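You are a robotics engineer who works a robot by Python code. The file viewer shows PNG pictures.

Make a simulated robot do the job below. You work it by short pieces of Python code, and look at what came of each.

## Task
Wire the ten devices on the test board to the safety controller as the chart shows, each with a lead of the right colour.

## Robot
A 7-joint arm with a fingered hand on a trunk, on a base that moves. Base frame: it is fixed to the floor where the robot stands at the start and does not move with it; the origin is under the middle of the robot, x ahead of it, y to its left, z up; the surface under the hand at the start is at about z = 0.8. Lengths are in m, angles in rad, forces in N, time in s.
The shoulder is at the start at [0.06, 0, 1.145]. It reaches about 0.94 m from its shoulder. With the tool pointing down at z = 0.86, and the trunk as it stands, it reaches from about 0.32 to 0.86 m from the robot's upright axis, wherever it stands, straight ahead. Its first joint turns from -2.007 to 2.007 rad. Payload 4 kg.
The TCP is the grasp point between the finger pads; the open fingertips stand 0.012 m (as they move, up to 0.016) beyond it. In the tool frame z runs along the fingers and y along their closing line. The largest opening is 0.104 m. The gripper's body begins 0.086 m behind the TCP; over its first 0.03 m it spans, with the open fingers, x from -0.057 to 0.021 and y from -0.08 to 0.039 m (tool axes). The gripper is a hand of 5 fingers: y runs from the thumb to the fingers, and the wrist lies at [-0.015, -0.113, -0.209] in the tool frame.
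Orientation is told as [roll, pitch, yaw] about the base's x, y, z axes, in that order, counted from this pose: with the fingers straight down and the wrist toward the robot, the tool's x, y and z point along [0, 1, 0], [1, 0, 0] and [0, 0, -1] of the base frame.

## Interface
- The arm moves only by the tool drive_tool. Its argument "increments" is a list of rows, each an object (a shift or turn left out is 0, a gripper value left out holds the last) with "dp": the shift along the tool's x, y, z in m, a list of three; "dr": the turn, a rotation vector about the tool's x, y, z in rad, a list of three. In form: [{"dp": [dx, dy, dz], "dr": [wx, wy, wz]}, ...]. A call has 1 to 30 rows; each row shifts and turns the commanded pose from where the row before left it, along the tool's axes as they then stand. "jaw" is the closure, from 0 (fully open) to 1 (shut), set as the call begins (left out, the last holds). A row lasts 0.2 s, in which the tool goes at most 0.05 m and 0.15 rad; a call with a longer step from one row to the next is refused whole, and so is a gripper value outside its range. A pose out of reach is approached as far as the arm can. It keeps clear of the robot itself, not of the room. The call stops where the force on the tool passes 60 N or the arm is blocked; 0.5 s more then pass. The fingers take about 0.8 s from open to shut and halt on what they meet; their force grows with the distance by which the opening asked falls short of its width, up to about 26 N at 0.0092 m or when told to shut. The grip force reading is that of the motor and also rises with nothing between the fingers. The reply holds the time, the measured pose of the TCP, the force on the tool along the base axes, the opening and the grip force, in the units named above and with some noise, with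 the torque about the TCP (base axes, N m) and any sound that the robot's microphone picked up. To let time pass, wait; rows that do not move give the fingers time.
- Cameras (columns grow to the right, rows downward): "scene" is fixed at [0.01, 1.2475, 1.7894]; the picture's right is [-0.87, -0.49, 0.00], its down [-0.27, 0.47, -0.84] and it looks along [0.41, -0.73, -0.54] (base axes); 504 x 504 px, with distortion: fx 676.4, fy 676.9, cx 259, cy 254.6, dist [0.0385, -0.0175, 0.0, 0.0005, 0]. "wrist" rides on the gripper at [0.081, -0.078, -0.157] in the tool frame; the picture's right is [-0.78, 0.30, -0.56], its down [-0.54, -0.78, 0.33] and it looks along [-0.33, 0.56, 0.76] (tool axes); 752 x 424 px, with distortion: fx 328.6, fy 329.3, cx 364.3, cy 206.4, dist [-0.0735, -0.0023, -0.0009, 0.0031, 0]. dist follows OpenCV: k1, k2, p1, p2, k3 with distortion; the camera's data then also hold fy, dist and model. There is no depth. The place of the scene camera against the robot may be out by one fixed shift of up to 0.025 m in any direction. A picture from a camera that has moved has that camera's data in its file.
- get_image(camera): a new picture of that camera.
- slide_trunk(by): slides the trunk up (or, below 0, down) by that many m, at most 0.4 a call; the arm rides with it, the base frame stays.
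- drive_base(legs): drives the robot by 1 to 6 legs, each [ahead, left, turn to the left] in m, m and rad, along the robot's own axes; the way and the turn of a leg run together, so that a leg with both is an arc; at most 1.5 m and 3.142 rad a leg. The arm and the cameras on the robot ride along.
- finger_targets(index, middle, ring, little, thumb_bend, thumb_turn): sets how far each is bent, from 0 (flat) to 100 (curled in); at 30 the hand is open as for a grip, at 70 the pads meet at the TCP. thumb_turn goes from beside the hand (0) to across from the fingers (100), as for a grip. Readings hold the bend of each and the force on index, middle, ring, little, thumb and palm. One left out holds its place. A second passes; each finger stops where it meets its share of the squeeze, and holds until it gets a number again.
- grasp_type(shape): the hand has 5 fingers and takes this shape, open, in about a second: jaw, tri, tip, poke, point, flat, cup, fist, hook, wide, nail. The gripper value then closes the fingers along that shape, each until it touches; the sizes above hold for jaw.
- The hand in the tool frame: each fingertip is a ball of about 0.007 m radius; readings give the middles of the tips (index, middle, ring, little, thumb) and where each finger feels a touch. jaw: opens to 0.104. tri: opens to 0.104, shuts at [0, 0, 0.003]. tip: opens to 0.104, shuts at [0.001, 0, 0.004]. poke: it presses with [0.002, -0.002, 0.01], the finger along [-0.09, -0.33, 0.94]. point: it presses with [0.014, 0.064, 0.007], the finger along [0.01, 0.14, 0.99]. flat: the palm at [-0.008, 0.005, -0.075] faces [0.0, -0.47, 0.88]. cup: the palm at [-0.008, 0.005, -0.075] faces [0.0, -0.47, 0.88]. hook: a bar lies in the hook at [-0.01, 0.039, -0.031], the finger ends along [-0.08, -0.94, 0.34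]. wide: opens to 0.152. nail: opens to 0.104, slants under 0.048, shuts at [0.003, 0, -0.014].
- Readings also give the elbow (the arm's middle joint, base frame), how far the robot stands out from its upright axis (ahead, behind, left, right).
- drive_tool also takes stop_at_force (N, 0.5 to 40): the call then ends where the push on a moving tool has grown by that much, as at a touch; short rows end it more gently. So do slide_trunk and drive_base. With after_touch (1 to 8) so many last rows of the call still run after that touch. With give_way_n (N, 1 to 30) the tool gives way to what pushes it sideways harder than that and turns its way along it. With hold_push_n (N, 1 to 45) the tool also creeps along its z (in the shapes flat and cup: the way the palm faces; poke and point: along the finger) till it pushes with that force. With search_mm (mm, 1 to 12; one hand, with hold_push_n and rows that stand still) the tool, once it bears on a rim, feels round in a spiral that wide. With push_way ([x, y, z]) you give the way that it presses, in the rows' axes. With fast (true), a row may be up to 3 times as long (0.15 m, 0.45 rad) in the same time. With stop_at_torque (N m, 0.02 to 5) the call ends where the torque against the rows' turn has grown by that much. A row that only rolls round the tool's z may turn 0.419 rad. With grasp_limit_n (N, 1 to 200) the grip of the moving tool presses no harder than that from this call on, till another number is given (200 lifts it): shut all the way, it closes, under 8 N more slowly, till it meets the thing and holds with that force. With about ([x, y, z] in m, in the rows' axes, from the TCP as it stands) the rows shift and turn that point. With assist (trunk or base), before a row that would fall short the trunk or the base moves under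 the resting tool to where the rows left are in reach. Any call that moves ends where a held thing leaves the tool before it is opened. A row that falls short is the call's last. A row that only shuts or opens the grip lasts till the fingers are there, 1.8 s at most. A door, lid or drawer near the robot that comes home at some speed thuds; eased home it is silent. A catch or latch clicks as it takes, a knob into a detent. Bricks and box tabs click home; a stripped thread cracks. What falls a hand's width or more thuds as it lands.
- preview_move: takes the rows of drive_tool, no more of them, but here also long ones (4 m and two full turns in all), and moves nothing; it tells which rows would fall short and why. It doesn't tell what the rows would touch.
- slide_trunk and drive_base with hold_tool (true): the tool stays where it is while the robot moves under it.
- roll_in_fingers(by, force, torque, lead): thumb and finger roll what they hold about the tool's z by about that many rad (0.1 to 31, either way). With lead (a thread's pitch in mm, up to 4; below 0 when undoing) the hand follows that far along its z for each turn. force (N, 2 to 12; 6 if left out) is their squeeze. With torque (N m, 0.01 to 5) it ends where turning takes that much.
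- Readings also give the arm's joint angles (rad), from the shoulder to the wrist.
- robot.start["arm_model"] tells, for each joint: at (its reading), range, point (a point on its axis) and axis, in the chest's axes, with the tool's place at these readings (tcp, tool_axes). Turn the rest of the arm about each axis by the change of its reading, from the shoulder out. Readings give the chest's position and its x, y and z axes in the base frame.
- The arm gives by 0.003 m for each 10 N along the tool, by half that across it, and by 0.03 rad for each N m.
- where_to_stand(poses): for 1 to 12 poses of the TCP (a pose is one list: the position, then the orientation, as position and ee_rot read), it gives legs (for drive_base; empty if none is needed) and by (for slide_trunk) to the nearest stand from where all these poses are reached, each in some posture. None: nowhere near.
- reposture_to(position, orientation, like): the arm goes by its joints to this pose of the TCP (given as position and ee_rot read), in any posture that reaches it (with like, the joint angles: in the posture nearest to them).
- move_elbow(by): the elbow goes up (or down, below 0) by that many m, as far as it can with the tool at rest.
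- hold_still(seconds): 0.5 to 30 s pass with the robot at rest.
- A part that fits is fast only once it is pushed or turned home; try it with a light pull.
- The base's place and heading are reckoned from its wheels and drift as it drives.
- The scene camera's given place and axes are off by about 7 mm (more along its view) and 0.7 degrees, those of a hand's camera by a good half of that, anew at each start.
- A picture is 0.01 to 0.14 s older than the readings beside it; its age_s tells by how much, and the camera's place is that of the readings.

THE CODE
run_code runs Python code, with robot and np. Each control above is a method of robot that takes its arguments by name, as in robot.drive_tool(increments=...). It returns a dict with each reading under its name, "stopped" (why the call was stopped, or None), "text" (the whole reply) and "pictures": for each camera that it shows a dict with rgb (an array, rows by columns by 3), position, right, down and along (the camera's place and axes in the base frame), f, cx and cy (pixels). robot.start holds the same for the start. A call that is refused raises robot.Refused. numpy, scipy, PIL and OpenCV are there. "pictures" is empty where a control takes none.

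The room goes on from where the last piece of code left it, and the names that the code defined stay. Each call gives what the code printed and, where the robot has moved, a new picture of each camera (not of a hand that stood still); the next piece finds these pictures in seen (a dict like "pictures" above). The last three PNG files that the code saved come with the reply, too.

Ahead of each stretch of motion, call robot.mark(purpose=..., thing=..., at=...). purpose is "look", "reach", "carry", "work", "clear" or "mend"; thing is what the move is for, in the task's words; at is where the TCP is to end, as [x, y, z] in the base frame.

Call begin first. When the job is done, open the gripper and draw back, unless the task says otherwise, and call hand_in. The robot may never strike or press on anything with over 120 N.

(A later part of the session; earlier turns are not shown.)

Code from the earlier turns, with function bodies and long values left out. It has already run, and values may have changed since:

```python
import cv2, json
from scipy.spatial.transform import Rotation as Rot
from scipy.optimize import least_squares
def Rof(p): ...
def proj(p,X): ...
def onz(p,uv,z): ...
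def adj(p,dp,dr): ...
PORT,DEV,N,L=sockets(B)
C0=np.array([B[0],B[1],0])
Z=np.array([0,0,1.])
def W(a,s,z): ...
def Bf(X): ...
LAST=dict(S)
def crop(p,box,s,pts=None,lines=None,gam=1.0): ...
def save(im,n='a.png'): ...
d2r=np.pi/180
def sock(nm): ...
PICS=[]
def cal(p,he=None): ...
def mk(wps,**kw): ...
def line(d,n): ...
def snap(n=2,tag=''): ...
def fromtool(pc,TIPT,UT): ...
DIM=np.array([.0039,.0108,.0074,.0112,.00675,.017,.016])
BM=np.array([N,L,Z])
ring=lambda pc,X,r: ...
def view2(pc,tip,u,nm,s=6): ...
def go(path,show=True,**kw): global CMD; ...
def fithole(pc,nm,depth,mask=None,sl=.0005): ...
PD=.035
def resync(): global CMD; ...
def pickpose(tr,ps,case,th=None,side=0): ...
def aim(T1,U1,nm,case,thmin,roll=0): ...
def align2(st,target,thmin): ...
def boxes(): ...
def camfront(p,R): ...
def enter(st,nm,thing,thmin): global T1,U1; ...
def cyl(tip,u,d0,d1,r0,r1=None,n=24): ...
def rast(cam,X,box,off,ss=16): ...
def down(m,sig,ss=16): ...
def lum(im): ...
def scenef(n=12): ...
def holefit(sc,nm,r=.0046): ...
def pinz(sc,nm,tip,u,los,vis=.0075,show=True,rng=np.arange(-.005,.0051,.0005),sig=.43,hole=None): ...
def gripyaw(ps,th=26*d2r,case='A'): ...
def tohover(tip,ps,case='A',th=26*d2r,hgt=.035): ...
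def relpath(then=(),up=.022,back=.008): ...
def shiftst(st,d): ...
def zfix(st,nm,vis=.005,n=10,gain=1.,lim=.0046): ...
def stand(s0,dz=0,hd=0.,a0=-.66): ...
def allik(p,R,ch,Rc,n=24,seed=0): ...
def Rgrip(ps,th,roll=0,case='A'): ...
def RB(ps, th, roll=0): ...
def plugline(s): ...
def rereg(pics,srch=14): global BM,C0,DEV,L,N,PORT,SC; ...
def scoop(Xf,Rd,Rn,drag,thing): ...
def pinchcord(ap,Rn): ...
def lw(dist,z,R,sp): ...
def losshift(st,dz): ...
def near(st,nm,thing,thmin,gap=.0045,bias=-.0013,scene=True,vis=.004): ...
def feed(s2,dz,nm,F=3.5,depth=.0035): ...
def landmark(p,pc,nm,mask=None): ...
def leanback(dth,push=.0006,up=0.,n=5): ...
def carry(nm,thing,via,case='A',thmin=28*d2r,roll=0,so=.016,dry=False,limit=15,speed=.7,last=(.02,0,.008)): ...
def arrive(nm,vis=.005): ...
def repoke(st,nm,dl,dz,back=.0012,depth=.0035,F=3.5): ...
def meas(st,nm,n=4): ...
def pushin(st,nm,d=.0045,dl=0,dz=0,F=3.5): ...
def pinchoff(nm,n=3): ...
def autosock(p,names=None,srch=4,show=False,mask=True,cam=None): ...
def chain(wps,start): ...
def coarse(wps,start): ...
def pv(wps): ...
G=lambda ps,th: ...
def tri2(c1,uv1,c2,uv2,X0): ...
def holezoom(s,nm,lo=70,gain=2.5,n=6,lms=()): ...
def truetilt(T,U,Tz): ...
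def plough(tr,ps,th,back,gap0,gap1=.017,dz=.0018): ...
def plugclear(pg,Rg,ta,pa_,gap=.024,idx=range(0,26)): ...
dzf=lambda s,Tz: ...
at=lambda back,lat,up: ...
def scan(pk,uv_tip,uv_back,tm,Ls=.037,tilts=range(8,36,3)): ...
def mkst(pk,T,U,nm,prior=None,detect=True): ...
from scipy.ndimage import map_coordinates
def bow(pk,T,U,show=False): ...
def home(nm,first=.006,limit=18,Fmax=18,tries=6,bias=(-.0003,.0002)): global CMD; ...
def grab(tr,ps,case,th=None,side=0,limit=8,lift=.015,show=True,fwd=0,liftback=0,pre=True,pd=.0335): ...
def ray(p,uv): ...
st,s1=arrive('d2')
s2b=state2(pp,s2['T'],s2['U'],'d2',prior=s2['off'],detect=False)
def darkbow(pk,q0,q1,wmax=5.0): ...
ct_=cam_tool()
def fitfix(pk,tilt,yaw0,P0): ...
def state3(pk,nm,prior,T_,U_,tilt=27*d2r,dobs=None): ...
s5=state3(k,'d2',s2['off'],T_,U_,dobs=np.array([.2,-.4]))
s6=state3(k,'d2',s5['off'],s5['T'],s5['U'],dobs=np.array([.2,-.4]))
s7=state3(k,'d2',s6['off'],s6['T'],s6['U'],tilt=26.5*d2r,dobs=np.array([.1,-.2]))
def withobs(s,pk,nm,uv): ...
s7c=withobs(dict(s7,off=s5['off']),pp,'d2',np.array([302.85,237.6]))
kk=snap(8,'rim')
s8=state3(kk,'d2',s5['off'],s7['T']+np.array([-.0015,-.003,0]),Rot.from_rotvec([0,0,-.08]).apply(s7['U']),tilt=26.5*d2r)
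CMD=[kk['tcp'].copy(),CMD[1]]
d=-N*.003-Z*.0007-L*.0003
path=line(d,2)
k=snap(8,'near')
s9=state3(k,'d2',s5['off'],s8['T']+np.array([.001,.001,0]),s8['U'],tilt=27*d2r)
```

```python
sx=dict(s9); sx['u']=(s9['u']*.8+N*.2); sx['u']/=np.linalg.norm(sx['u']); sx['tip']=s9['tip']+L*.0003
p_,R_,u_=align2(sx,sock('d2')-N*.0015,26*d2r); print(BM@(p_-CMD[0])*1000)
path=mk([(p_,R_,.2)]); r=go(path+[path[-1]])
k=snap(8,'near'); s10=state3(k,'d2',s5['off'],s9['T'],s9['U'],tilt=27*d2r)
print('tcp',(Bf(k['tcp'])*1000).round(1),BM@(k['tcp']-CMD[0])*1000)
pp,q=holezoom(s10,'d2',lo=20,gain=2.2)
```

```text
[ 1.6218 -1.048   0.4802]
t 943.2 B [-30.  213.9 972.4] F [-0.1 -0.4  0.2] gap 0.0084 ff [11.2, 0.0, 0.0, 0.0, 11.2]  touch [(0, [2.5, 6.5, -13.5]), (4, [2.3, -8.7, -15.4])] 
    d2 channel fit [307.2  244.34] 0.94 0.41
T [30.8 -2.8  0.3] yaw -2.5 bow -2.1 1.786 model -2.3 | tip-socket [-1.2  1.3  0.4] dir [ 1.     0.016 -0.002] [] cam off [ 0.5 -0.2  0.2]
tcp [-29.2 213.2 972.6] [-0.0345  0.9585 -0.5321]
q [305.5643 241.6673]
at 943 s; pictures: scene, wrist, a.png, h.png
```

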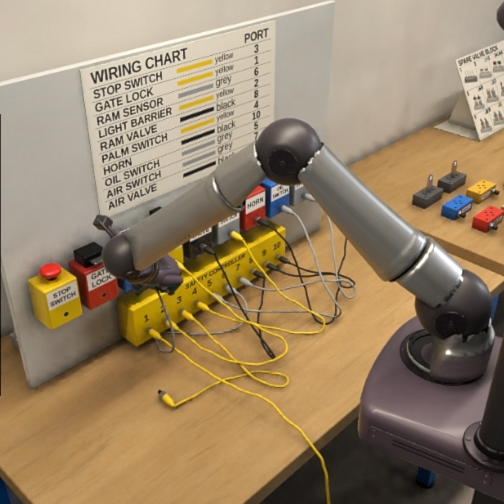

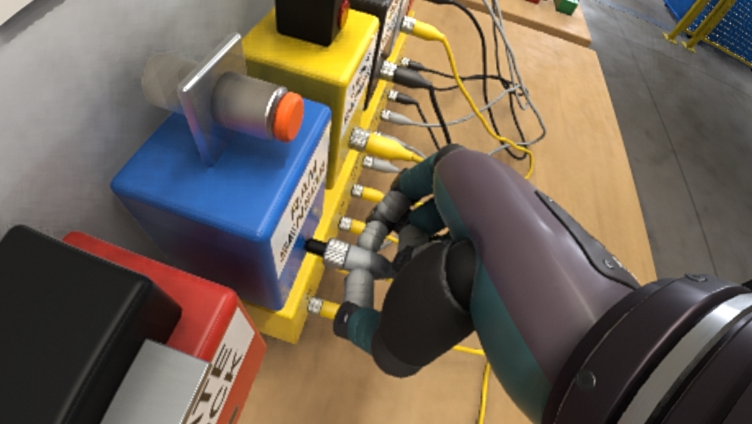

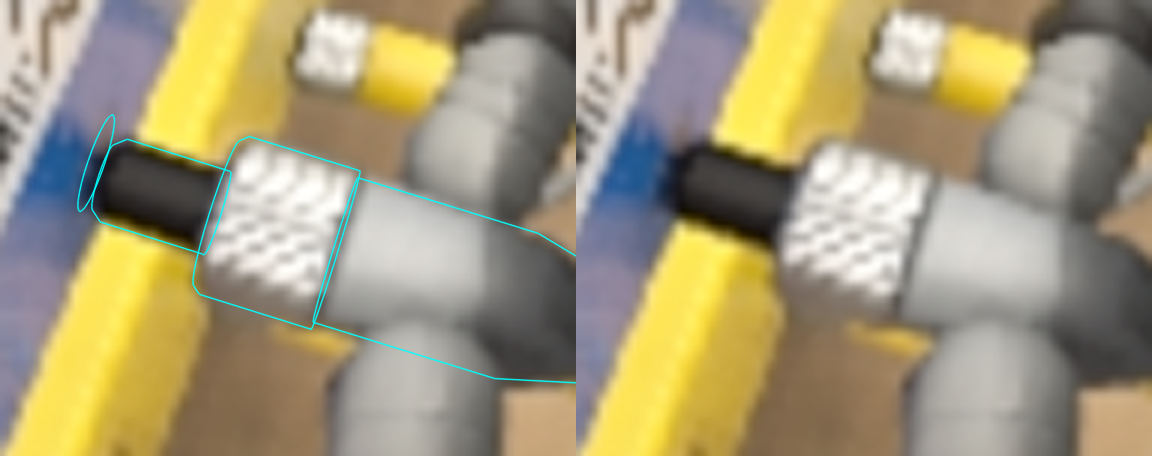

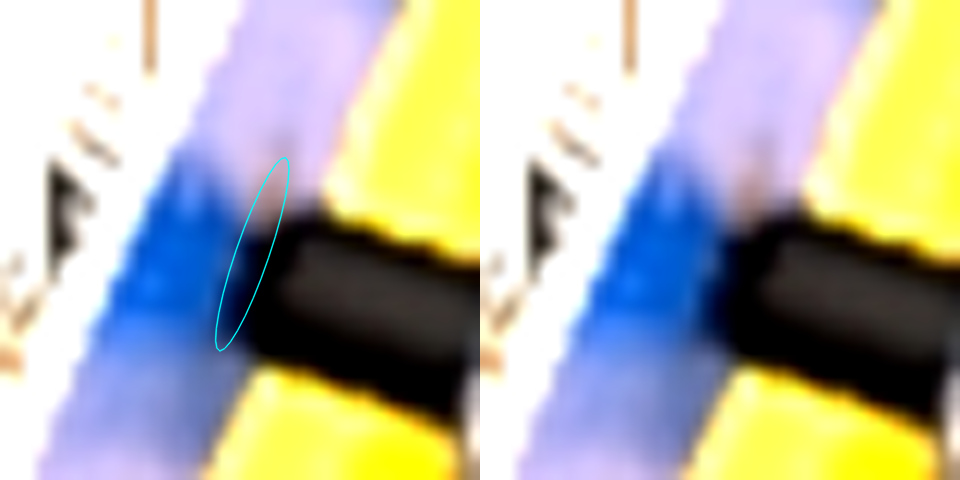

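```python
path=line(-L*.0012,1); r=go(path+[path[-1]])
k=snap(8,'near'); s11=state3(k,'d2',s5['off'],s10['T'],s10['U'],tilt=27*d2r)
print('tcp',(Bf(k['tcp'])*1000).round(1),BM@(k['tcp']-CMD[0])*1000)
pp,q=holezoom(s11,'d2',lo=20,gain=2.2)
```

```text
t 943.6 B [-29.4 212.2 972.1] F [-0.6  1.1  0.3] gap 0.0084 ff [11.2, 0.0, 0.0, 0.0, 11.2]  touch [(0, [3.3, 6.0, -14.0]), (4, [2.2, -8.1, -15.2])] 
    d2 channel fit [307.16 244.5 ] 0.96 0.42
T [30.8 -2.9  0.2] yaw -2.9 bow -2.7 1.811 model -2.1 | tip-socket [-0.6  0.7 -0.4] dir [ 1.     0.02  -0.003] [] cam off [ 0.5 -0.2  0.2]
tcp [-28.6 212.5 971.8] [ 0.5531  1.472  -1.3148]
q [306.1082 242.5215]
at 944 s; pictures: scene, wrist, a.png, h.png
```

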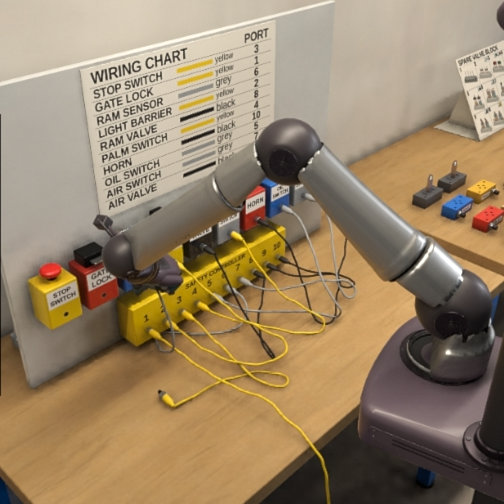

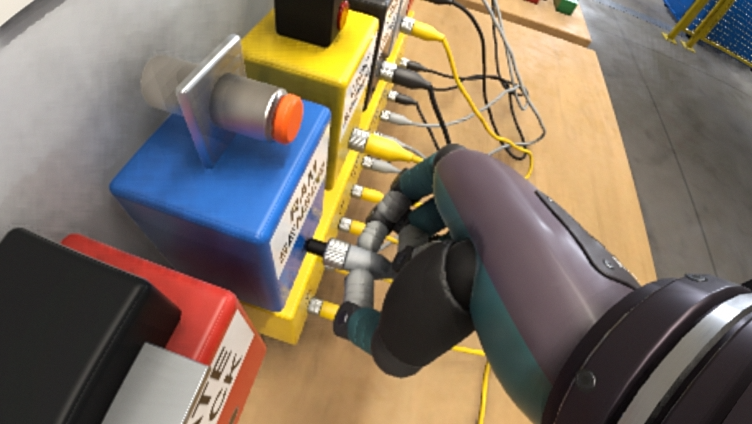

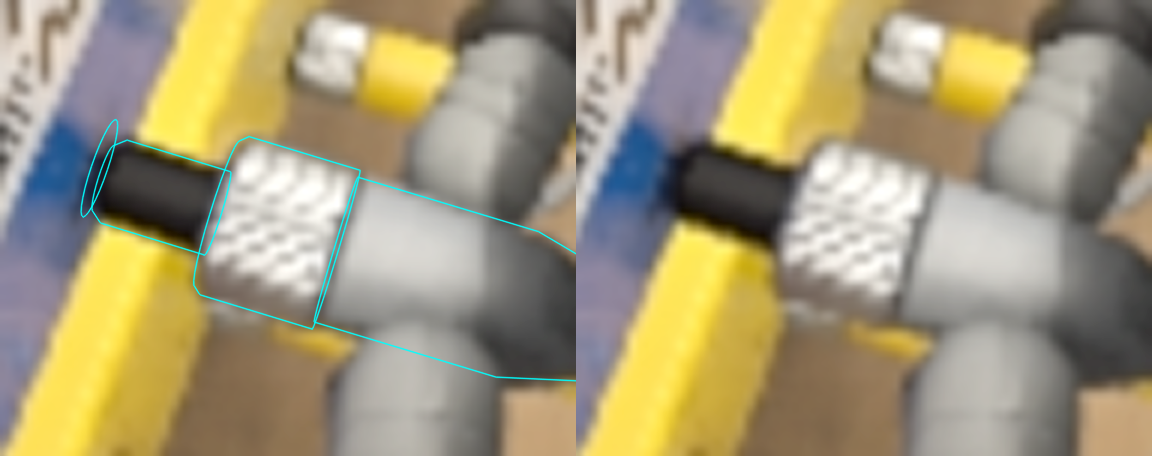

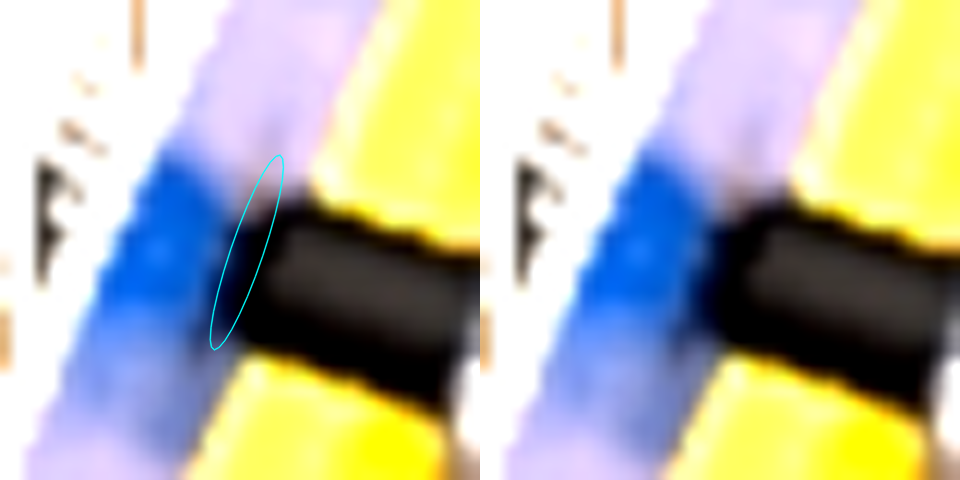

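```python
path=line(N*.003+L*.0002,2); r=go(path+[path[-1]])
k=snap(8,'push'); c0=adj(cal(k),*s5['off']); tip,u=fromtool(c0,s11['T'],s11['U']); print('rigid',((Bf(tip)-Bf(sock('d2')))*1000).round(1))
t3,u3,v=fithole(c0,'d2',.002); save(view2(c0,t3,u3,'d2',6),'a.png')
print('tcp',(Bf(k['tcp'])*1000).round(1),BM@(k['tcp']-CMD[0])*1000)
pp,q=holezoom(s11,'d2',lo=0,gain=2.2)
```

```text
t 944.3 B [-27.6 211.6 973.5] F [-3.  -0.4  0.2] gap 0.0085 ff [11.3, 0.0, 0.0, 0.1, 11.4]  touch [(0, [2.7, 5.9, -14.0]), (4, [1.9, -8.1, -15.1])] 
rigid [-0.3 -1.9  0.5]
depth -0.5  side -2.1  yaw 2.6 pitch 3.1 rms 10.8
tcp [-28.3 210.  972.7] [-2.1617 -1.2615 -0.4248]
q [304.9143 247.4564]
at 944 s; pictures: scene, wrist, a.png, h.png
```

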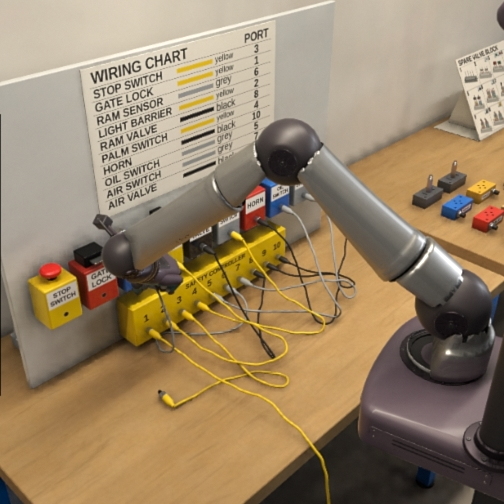

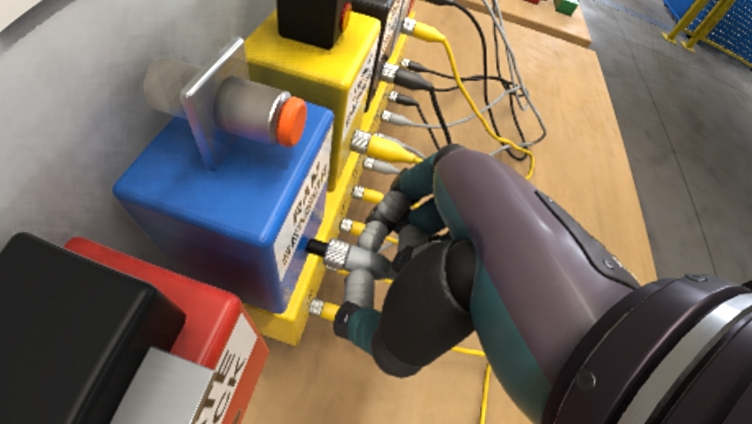

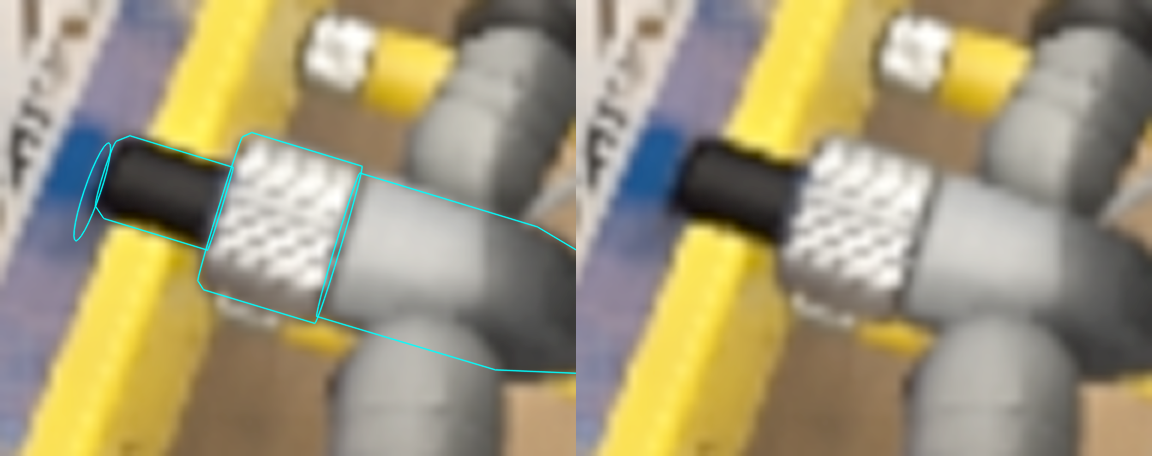

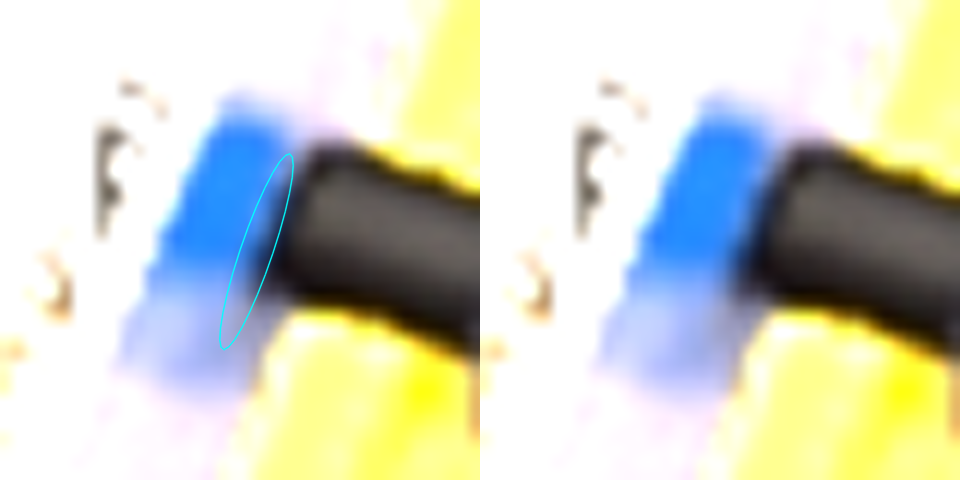

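```python
path=line(-N*.0004+L*.0022-Z*.0003,6); r=go(path+[path[-1]]*3)
k=snap(8,'push'); c0=adj(cal(k),*s5['off']); tip,u=fromtool(c0,s11['T'],s11['U']); print('rigid',((Bf(tip)-Bf(sock('d2')))*1000).round(1))
t3,u3,v=fithole(c0,'d2',.002); save(view2(c0,t3,u3,'d2',6),'a.png')
print('tcp',(Bf(k['tcp'])*1000).round(1),BM@(k['tcp']-CMD[0])*1000)
pp,q=holezoom(s11,'d2',lo=0,gain=1.6)
```

```text
t 946.2 B [-28.4 213.2 972.4] F [-3.2 -0.5  0.2] gap 0.0079 ff [10.6, 0.1, 0.0, 0.1, 9.7]  touch [(0, [2.7, 5.8, -13.9]), (4, [1.7, -8.2, -15.0])] 
rigid [ 1.6  1.8 -0.6]
depth 1.3  side 0.4  yaw -2.5 pitch -0.6 rms 10.6
tcp [-26.4 213.7 971.6] [ 0.1702  0.2669 -1.2312]
q [310.6619 241.8596]
at 946 s; pictures: scene, wrist, a.png, h.png
```

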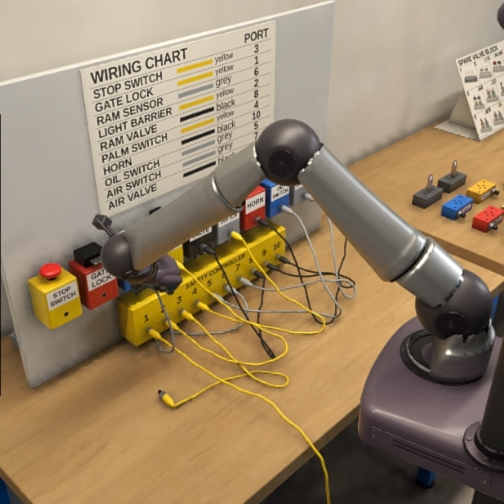

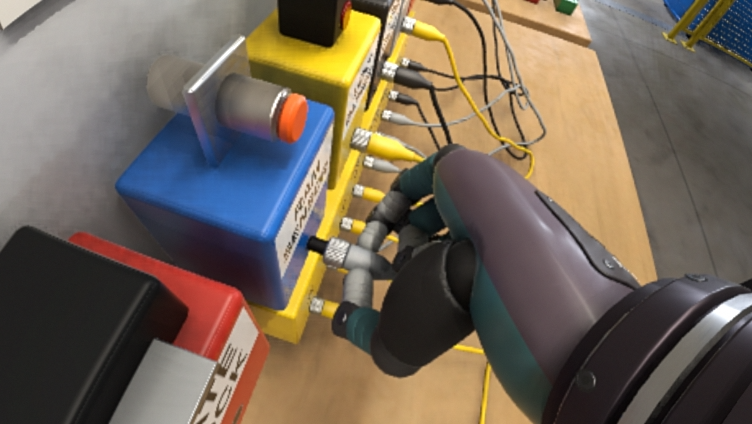

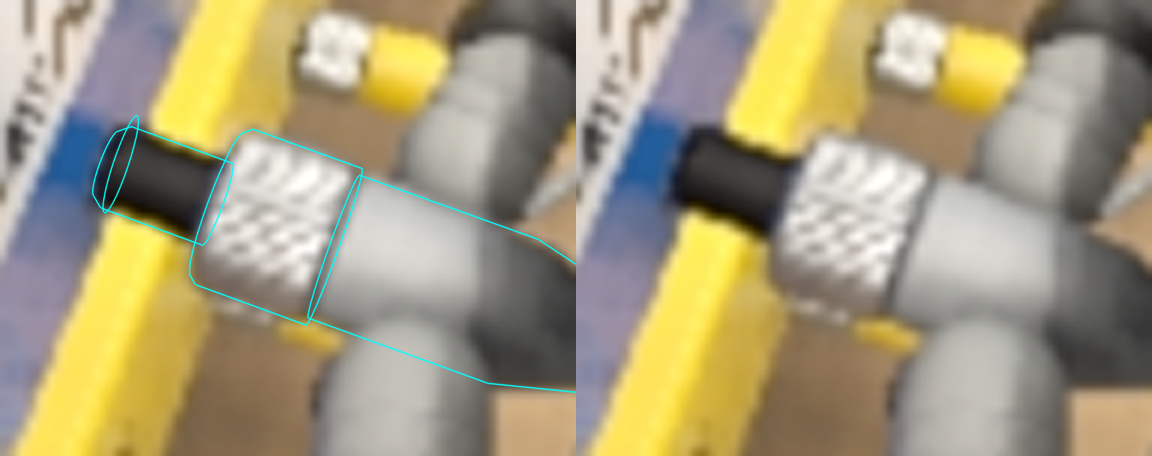

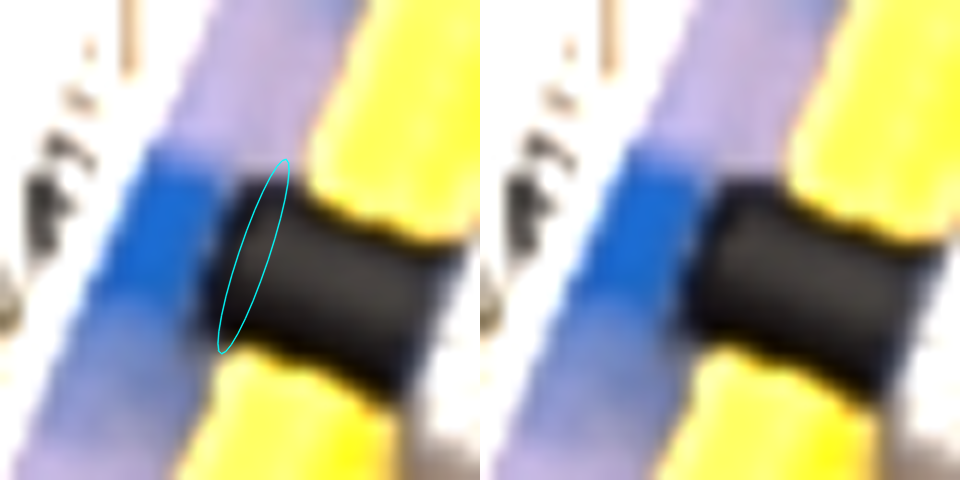

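```python
def facepts(s0,s1,z0,z1,step=.0006):
    ss,zz=np.meshgrid(np.arange(s0,s1,step),np.arange(z0,z1,step*1.5)); return C0+N*.0003+ss.reshape(-1,1)*L+zz.reshape(-1,1)*Z
def faceview(pc,s0=.35,s1=.08,z0=.955,z1=1.05,res=4000):
    ss=np.arange(s0,s1,-1/res); zz=np.arange(z1,z0,-1/res); Zz,Ss=np.meshgrid(zz,ss,indexing='ij'); X=C0+N*.0003+Ss[...,None]*L+Zz[...,None]*Z
    uv=proj(pc,X.reshape(-1,3)).reshape(len(zz),len(ss),2).astype(np.float32); return cv2.remap(pc['rgb'],uv[...,0],uv[...,1],cv2.INTER_CUBIC)
print(C0, W(0,0,0))
kpush=k
save(np.concatenate([faceview(s9['pc']),faceview(adj(cal(kpush),*s5['off']))],0),'f.png')
```

```text
[0.7293 0.1679 0.    ] [0.7293 0.1679 0.    ]
at 946 s; pictures: f.png
```

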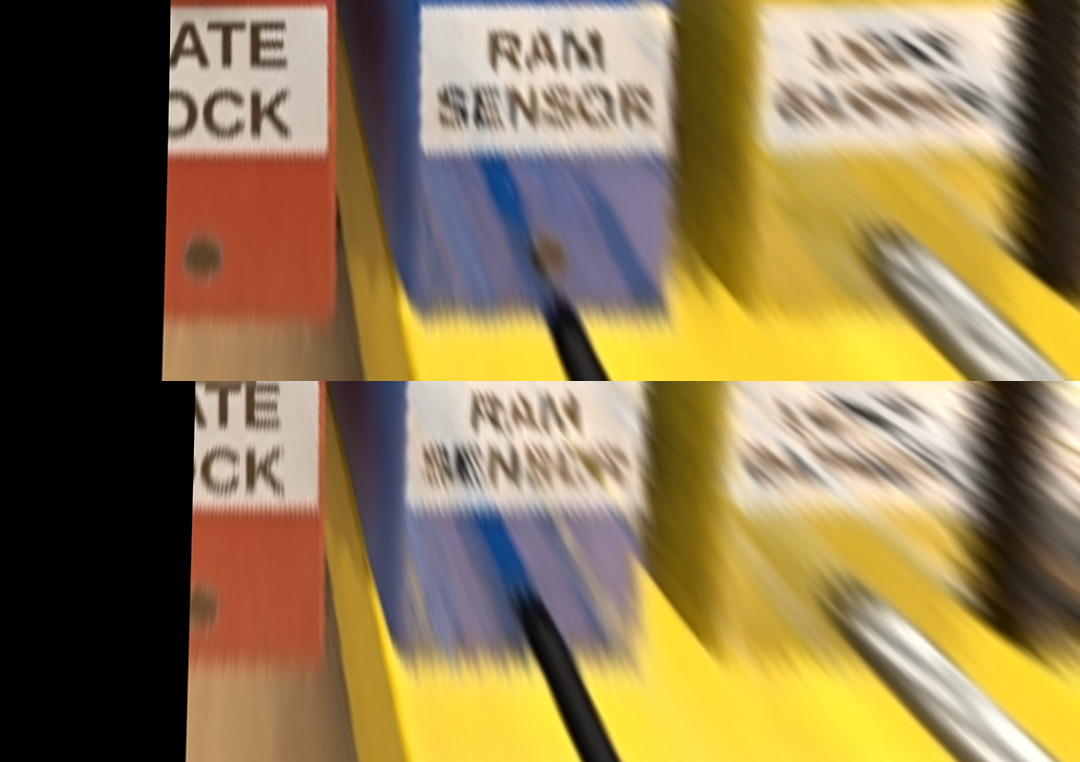

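```python
from scipy.ndimage import gaussian_filter
def onface(pc,uv):
    P=np.array([onz(pc,q_,pc['position'][2]-.1) for q_ in uv]); d=P-pc['position']; t=((C0+N*.0003-pc['position'])@N)/(d@N); return pc['position']+d*t[:,None]
def mkref(pc,regs):
    m=np.zeros((424,752),np.uint8)
    for s0,s1,z0,z1 in regs:
        pts=[W(.0003,s_,z0) for s_ in np.linspace(s0,s1,8)]+[W(.0003,s_,z1) for s_ in np.linspace(s1,s0,8)]
        cv2.fillPoly(m,[np.round(proj(pc,np.array(pts))).astype(np.int32)],1)
    m[-5:]=0; m[:3]=0; yy,xx=np.nonzero(m); uv=np.c_[xx,yy].astype(float); return dict(X=onface(pc,uv),uv=uv,rgb=pc['rgb'],m=m)
def lum(im): return im.astype(float)[...,1]*.6+im.astype(float)[...,2]*.2+im.astype(float)[...,0]*.2
def regpose(ref,pk,prior=None,srot=.002,spos=.003):
    c0=cal(pk) if prior is None else adj(cal(pk),*prior); x=np.zeros(8)
    for sg in(2.5,1.3):
        I0=map_coordinates(gaussian_filter(lum(ref['rgb']),sg),ref['uv'].T[::-1],order=1); I1=gaussian_filter(lum(pk['rgb']),sg)
        q=proj(adj(c0,x[:3],x[3:6]),ref['X']); ok=(q[:,1]<416)&(q[:,1]>4)&(q[:,0]>4)
        def f(d):
            q=proj(adj(c0,d[:3],d[3:6]),ref['X'][ok]); return np.r_[(map_coordinates(I1,q.T[::-1],order=1,mode='nearest')*(1+d[6])+d[7]*100-I0[ok])/25,d[:3]/spos,d[3:6]/srot]
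        o=least_squares(f,x,x_scale=[.001]*3+[.003]*3+[.05,.05],diff_step=None,loss='soft_l1',f_scale=1,jac=lambda d:np.stack([(f(d+e_)-f(d-e_))/(2*e_.sum()) for e_ in np.diag([1e-4]*3+[3e-4]*3+[.01,.01])],1)); x=o.x
    pc=adj(c0,x[:3],x[3:6]); c00=cal(pk); off=(pc['position']-c00['position'],Rot.from_matrix(Rof(pc)@Rof(c00).T).as_rotvec()); return pc,off,np.sqrt(np.mean(o.fun[:-6]**2))*25
s9b=withobs(s9,s9['p'],'d2',np.array([304.25,236.6]))
REG2=[(.2665,.31,1.004,1.052),(.288,.31,.978,.996),(.181,.246,1.006,1.052),(.097,.16,1.006,1.052)]
ref=mkref(s9b['pc'],REG2); print(len(ref['uv']))
kpush0=[p_ for p_ in PICS if p_['tag']=='push']
for nm_,pk,S in [('s2',s2b['p'],s2b),('try1',kpush0[-5],s2b),('try2',kpush0[-4] ,s2b),('s5',s5['p'],s5),('s6',s6['p'],s6),('s7',s7['p'],s7),('s8',s8['p'],s8),('s9',s9['p'],s9),('s10',s10['p'],s10),('s11',s11['p'],s11),('p1',kpush0[-2],s11),('now',kpush,s11)]:
    pc_,off,rms=regpose(ref,pk); Tn,Un,_=fitfix(pk,27*d2r,np.arcsin(S['U'][1]),S['T']-S['U']*PD); tip,u=fromtool(pc_,Tn,Un)
    print(nm_,pk['id'],'off',(BM@off[0]*1000).round(1),(BM@off[1]/d2r).round(2),'rms',round(rms,1),'hole px',proj(pc_,sock('d2'))[0].round(1),'T',(Tn*1000).round(1),'tip-socket',((Bf(tip)-Bf(sock('d2')))*1000).round(1),(BM@u).round(3))
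```

```text
tip-socket [-3.4  3.3 -0.6] cam off [ 0.  -0.7 -0.5] [-0.01  0.04 -0.  ]
13351
s2 291 off [ 0.9 -0.9 -0.9] [-0.03  0.23  0.05] rms 11.1 hole px [296.9 241.3] T [31.8 -2.7  0.6] tip-socket [-4.4 -0.8 -0.8] [ 1.    -0.015 -0.006]
try1 294 off [ 0.4  0.3 -0.5] [-0.01  0.01 -0.01] rms 19.0 hole px [306.2 240.3] T [31.1 -3.8  0.3] tip-socket [-0.3  2.  -2. ] [ 1.     0.02  -0.001]
try2 296 off [ 0.4 -1.6  0.8] [-0.03 -0.11 -0.06] rms 19.5 hole px [306.2 243.3] T [30.6 -3.5 -6.4] tip-socket [-3.4  0.8  4.9] [ 0.929  0.37  -0.   ]
s5 301 off [ 0.6 -0.4  1.3] [ 0.05  0.14 -0.03] rms 12.0 hole px [298.7 241.4] T [32.1  1.9  0.9] tip-socket [-3.3 -5.3 -1.2] [ 0.986 -0.165 -0.006]
s6 302 off [ 0.5 -1.5  1. ] [ 0.07 -0.06  0.03] rms 6.3 hole px [301.1 235.1] T [32.  -0.6  0.5] tip-socket [-4.2  1.6  1.1] [ 0.996  0.084 -0.001]
s7 304 off [-0.1  0.1  0.5] [-0.01 -0.03  0.02] rms 3.4 hole px [302.8 237.5] T [31.7 -0.1  0.4] tip-socket [-2.9  0.3  1. ] [ 1.     0.012 -0.003]
s8 307 off [ 1.1 -0.3  0. ] [ 0.01  0.09 -0.05] rms 8.2 hole px [309.8 239.4] T [30.2 -2.7 -0. ] tip-socket [-0.6  3.6  1. ] [ 0.995  0.096 -0.001]
s9 308 off [ 0.  -0.7 -0.5] [-0.02  0.04  0.  ] rms 0.0 hole px [304.3 236.6] T [30.5 -3.   0.1] tip-socket [-3.4  3.4 -0.6] [ 0.994  0.108 -0.   ]
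s10 310 off [ 1.1 -1.3 -0.1] [-0.    0.17 -0.12] rms 16.3 hole px [304.6 243.2] T [30.7 -2.8  0.3] tip-socket [-1.4  0.1 -0. ] [ 1.     0.015 -0.005]
s11 312 off [ 0.2 -1.5  0.8] [ 0.08  0.06 -0.04] rms 16.8 hole px [304.3 244.3] T [30.7 -2.8  0.3] tip-socket [-1.3 -0.5  0.1] [ 1.     0.015 -0.005]
p1 314 off [1.  1.2 0. ] [-0.16 -0.04  0.04] rms 18.3 hole px [306.5 246.4] T [30.2 -3.1 -0.1] tip-socket [-0.4 -0.8  0.6] [ 1.     0.027 -0.003]
now 316 off [-0.9 -0.6  1.1] [-0.23  0.02  0.03] rms 19.4 hole px [307.2 243.7] T [30.4 -1.3  0.2] tip-socket [-0.4 -0.9  0.6] [ 0.999 -0.034 -0.002]
at 946 s; pictures: none, as the robot has not moved
```

```python
def meas(nm,S,ref,tilt=27*d2r,n=6,lo=20,gain=2.0):
    pk=snap(n,'near'); pc_,off,rms=regpose(ref,pk); Tn,Un,_=fitfix(pk,tilt,np.arcsin(S['U'][1]),S['T']-S['U']*PD); tip,u=fromtool(pc_,Tn,Un); e=(Bf(tip)-Bf(sock(nm)))*1000
    X=Tn-Un*.0205; q0=proj(ct_,X)[0]; q1=proj(ct_,X-Un*.005)[0]; v=ct_['position']-X; v/=np.linalg.norm(v); b=darkbow(pk,q0,q1); q=proj(pc_,sock(nm))[0]
    print('off',(BM@off[0]*1000).round(1),'rms',round(rms,1),'hole px',q.round(1),'T',(Tn*1000).round(1),'bow',b[0],round(np.arcsin(v@Un)/d2r,1),'tip-socket',e.round(1),'lat',round(e[1]-.45*e[2],1),(BM@u).round(3),'tcp',(Bf(pk['tcp']+off[0])*1000).round(1))
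    bx=(int(q[0])-20,int(q[1])-20,int(q[0])+20,int(q[1])+20); st_=np.clip((pk['rgb'].astype(float)-lo)*gain,0,255).astype(np.uint8)
    save(np.concatenate([crop(st_,bx,12,None,[ring(pc_,sock(nm),.0046)],1),crop(st_,bx,12,gam=1)],1),'h.png')
    return dict(pc=pc_,T=Tn,U=Un,tip=tip,u=u,off=off,p=pk)
Snow=dict(T=Tn,U=Un)
path=line(-N*.0032-Z*.0010,2); r=go(path+[path[-1]]*3)
s12=meas('d2',Snow,ref)
```

```text
t 947.3 B [-30.4 213.3 971.6] F [-0.2  0.1 -0. ] gap 0.0075 ff [10.0, 0.1, 0.1, 0.1, 10.0]  touch [(0, [2.5, 5.9, -12.0]), (4, [2.4, -8.0, -15.6])] 
off [ 0.8 -1.7  1.3] rms 12.9 hole px [303.1 240.7] T [31.1 -2.   0.6] bow -3.0 -3.1 tip-socket [-2.1  0.  -0.8] lat 0.4 [ 1.    -0.016 -0.006] tcp [-29.4 212.3 972. ]
at 947 s; pictures: scene, wrist, h.png
```

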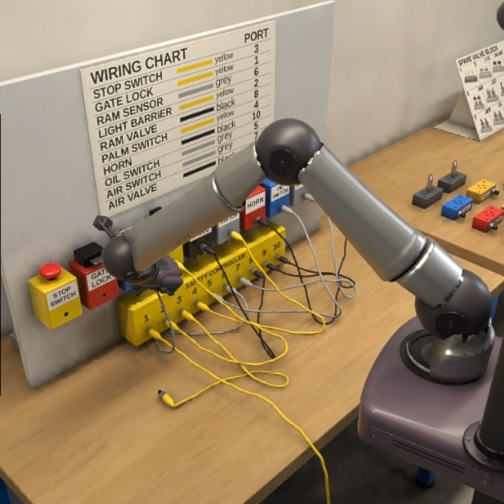

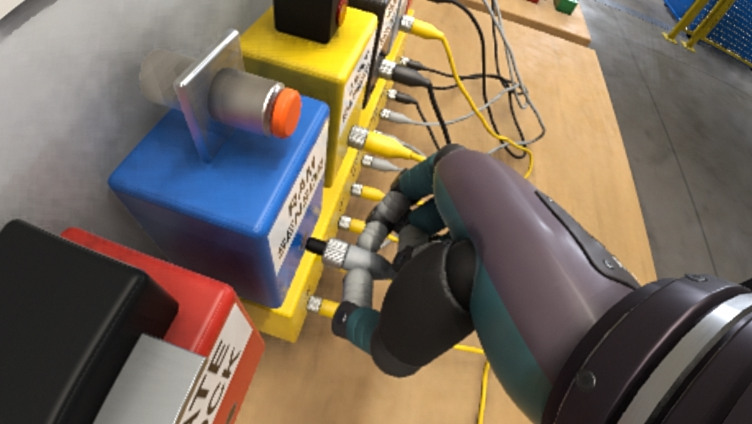

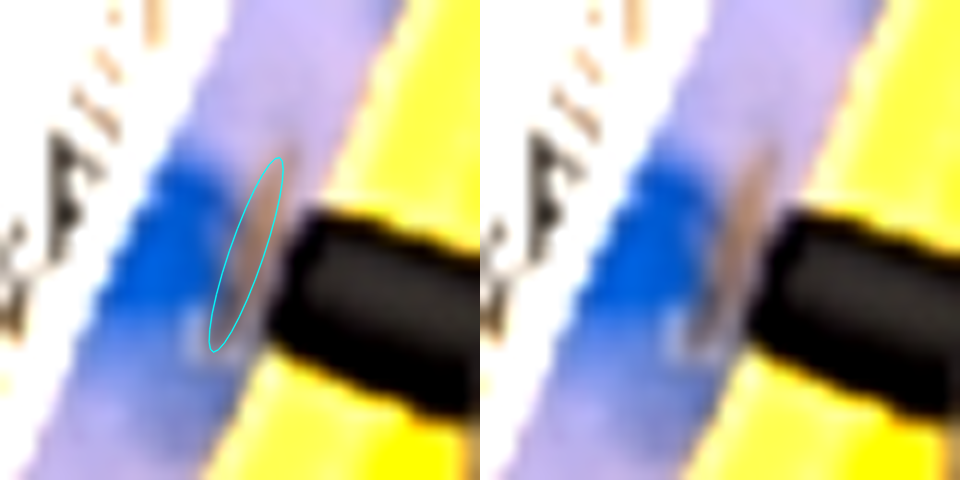

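```python
path=line(N*.0052,5); r=go(path+[path[-1]]*2,stop_at_force=3.5)
s13=meas('d2',s12,ref,lo=0,gain=1.6); save(view2(s13['pc'],s13['tip'],s13['u'],'d2',6),'a.png')
```

```text
t 949.1 B [-28.  213.2 972.7] F [-1.5 -0.9  0.3] gap 0.0074 ff [10.4, 0.1, 0.1, 0.0, 10.1]  touch [(0, [3.0, 6.1, -13.2]), (4, [2.4, -8.7, -15.0])] STOP stopped in row 6: the force on the tool changed by as much as was aske
   off by [-3.4 -0.2  0.9] mm 0.005 rad q [-0.223, 0.892, 0.103, 1.34, 2.182, -1.178, -0.323]
off [ 0.9  0.1 -0.7] rms 18.2 hole px [306.9 243. ] T [30.5 -2.6  0.2] bow -4.3 -2.3 tip-socket [-0.4  0.1 -0.6] lat 0.4 [ 1.     0.006 -0.003] tcp [-27.2 212.3 971.7]
at 949 s; pictures: scene, wrist, h.png, a.png
```

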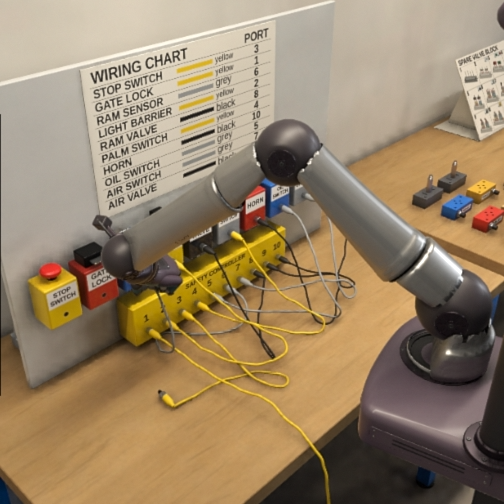

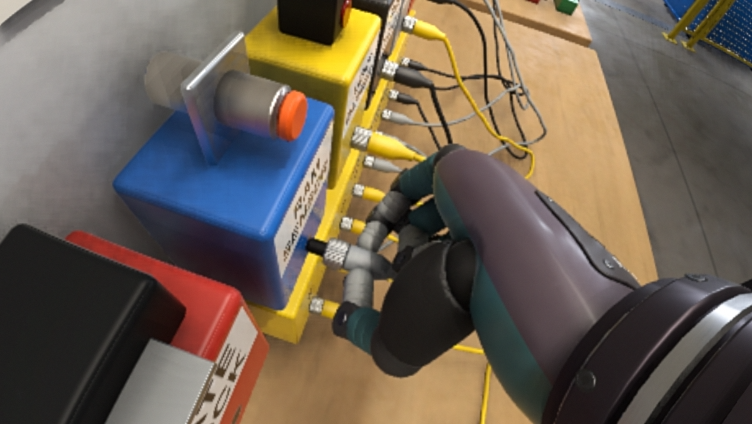

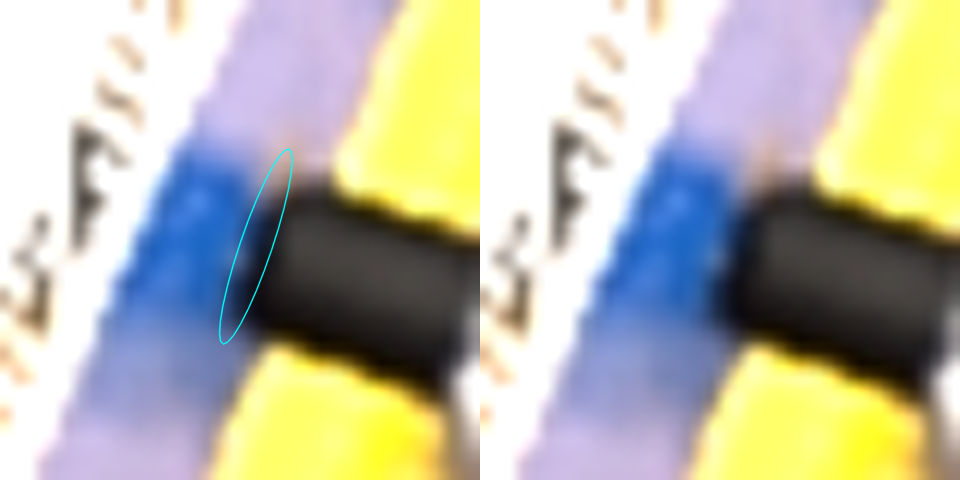

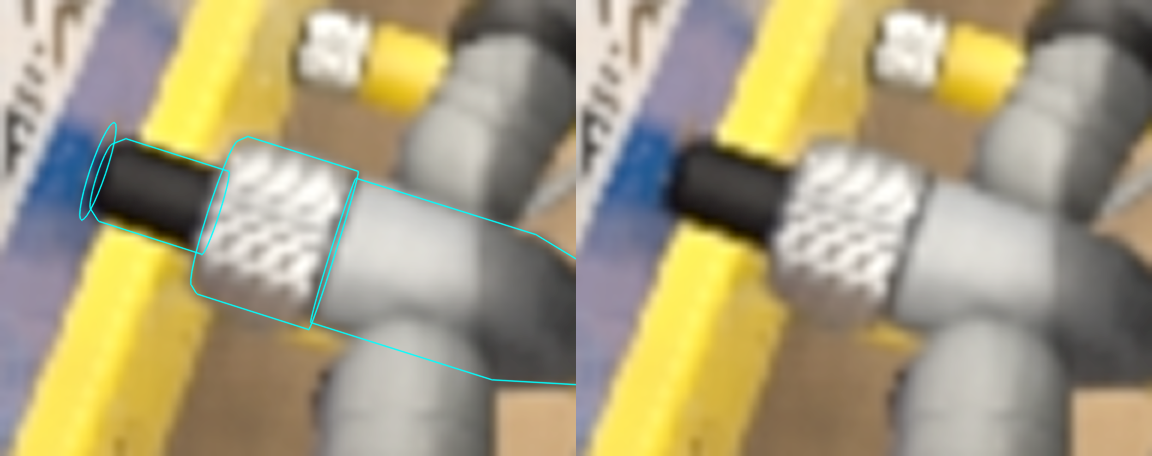

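```python
resync()
path=[tuple(CMD),(CMD[0]-N*.0017+Z*.0003,CMD[1]),(CMD[0]-N*.002+Z*.0016+L*.0002,CMD[1])]; r=go(path+[path[-1]]*3)
s14=meas('d2',s13,ref); print(DIM)
```

```text
t 950.2 B [-29.4 213.2 971.9] F [ 0.2 -0.2 -0. ] gap 0.0075 ff [10.1, 0.0, 0.0, 0.0, 10.1]  touch [(0, [2.0, 5.9, -14.0]), (4, [1.9, -7.8, -15.0])] 
off [-0.1 -0.8  0.6] rms 15.4 hole px [303.6 243.7] T [31.  -2.1  0.5] bow -3.5 -2.9 tip-socket [-1.5 -0.9  0.3] lat -1.0 [ 1.    -0.011 -0.006] tcp [-28.8 211.4 973. ]
[0.0039 0.0108 0.0074 0.0112 0.0067 0.017  0.016 ]
at 950 s; pictures: scene, wrist, h.png
```

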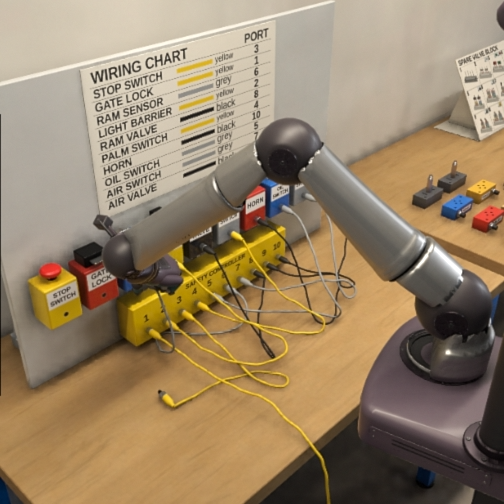

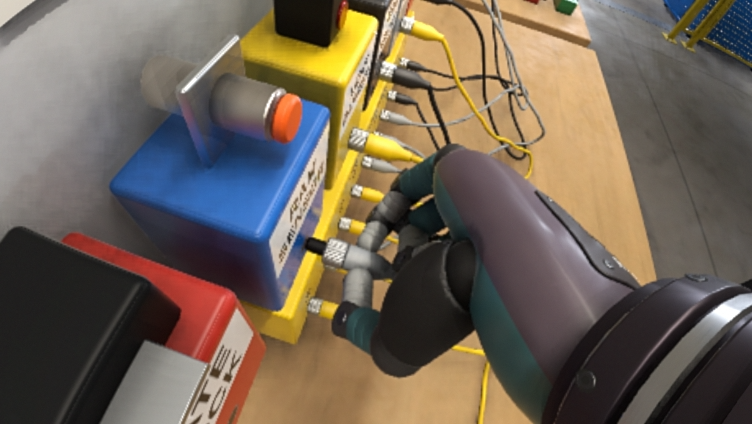

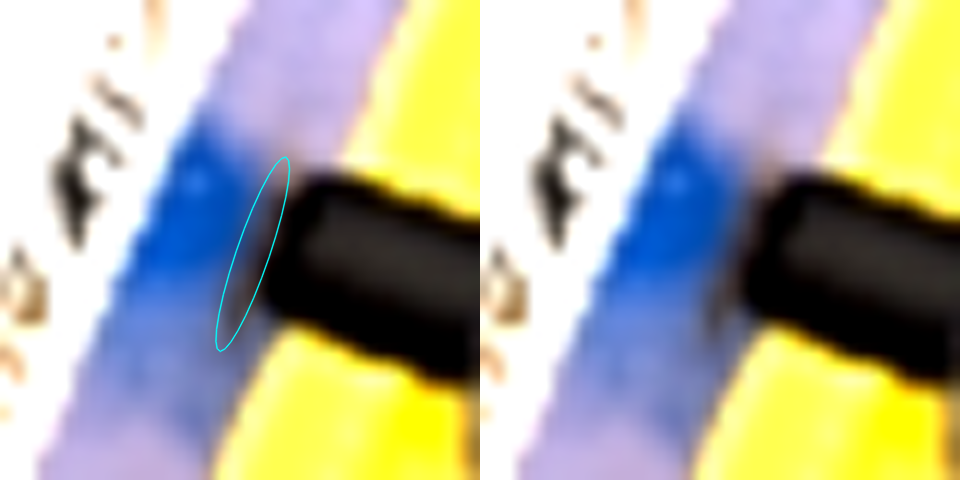

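```python
def planecoord(pc,S,nm,ext=.009,res=.0001):
    """picture resampled on the horizontal plane through the socket: x along N (mm), y along L"""
    aa=np.arange(-ext,ext,res); ss=np.arange(ext,-ext,-res); Ss,Aa=np.meshgrid(ss,aa,indexing='ij'); X=sock(nm)+Aa[...,None]*N+Ss[...,None]*L
    uv=proj(pc,X.reshape(-1,3)); im=np.stack([map_coordinates(pc['rgb'][...,c_].astype(float),uv.T[::-1],order=3) for c_ in range(3)],-1).reshape(len(ss),len(aa),3); return im,aa*1000,ss*1000
ims=[];ims2=[]
LST=[('s2b',s2b),('s5',s5),('s6',s6),('s7',s7c),('s9',s9b),('s12',s12),('s14',s14)]
for nm_,S in LST:
    im,aa,ss=planecoord(S['pc'],S,'d2',ext=.010); o=np.clip((im-20)*2,0,255).astype(np.uint8); o=np.ascontiguousarray(o); o[100,::4]=255; o[::4,100]=255; ims.append(o)
    o=np.clip((im[...,0]-10)*2.2,0,255).astype(np.uint8); ims2.append(np.repeat(o[...,None],3,2))
    print(nm_,((Bf(S['tip'])-Bf(sock('d2')))*1000).round(1))
save(np.concatenate([np.concatenate(ims,1),np.concatenate(ims2,1)],0),'f.png')
```

```text
s2b [-4.4  0.3  0.9]
s5 [-2.7 -5.2 -2.2]
s6 [-3.9  1.4  0.2]
s7 [-2.6  0.2  0.9]
s9 [-3.4  3.3 -0.6]
s12 [-2.1  0.  -0.8]
s14 [-1.5 -0.9  0.3]
at 950 s; pictures: f.png
```

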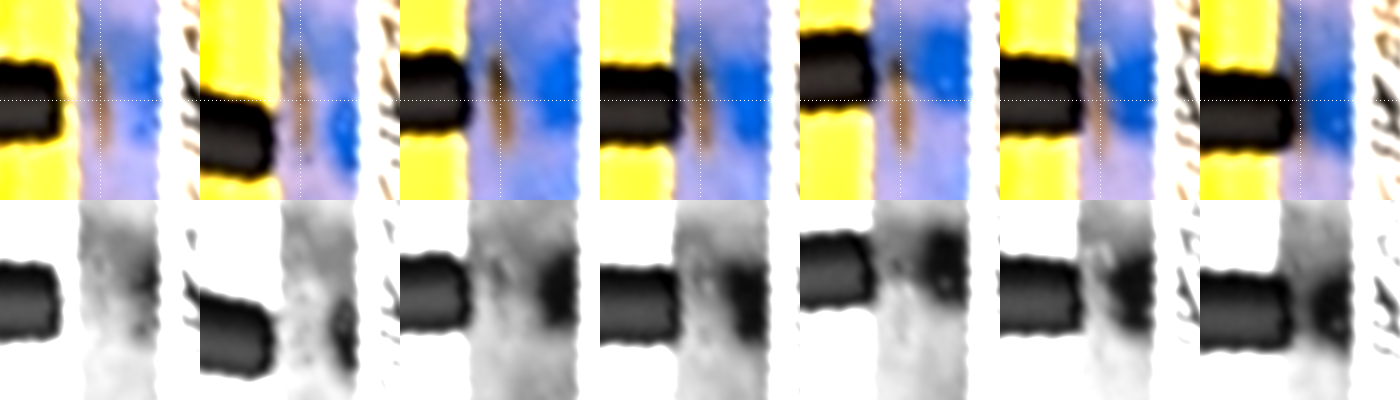

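```python
path=line(-Z*.0013-L*.0005,1); r=go(path+[path[-1]]*3)
s15=meas('d2',s14,ref)
```

```text
t 951.1 B [-31.4 213.7 971.3] F [-0.3  0.  -0.2] gap 0.0075 ff [10.1, 0.1, 0.0, 0.0, 10.0]  touch [(0, [2.9, 6.3, -13.0]), (4, [2.6, -7.9, -15.1])] 
off [ 1.  -2.   1.2] rms 13.0 hole px [302.4 242.1] T [31.2 -2.1  0.6] bow -3.8 -3.1 tip-socket [-2.  -0.7 -0.6] lat -0.4 [ 1.    -0.011 -0.007] tcp [-29.  211.2 972.3]
at 951 s; pictures: scene, wrist, h.png
```

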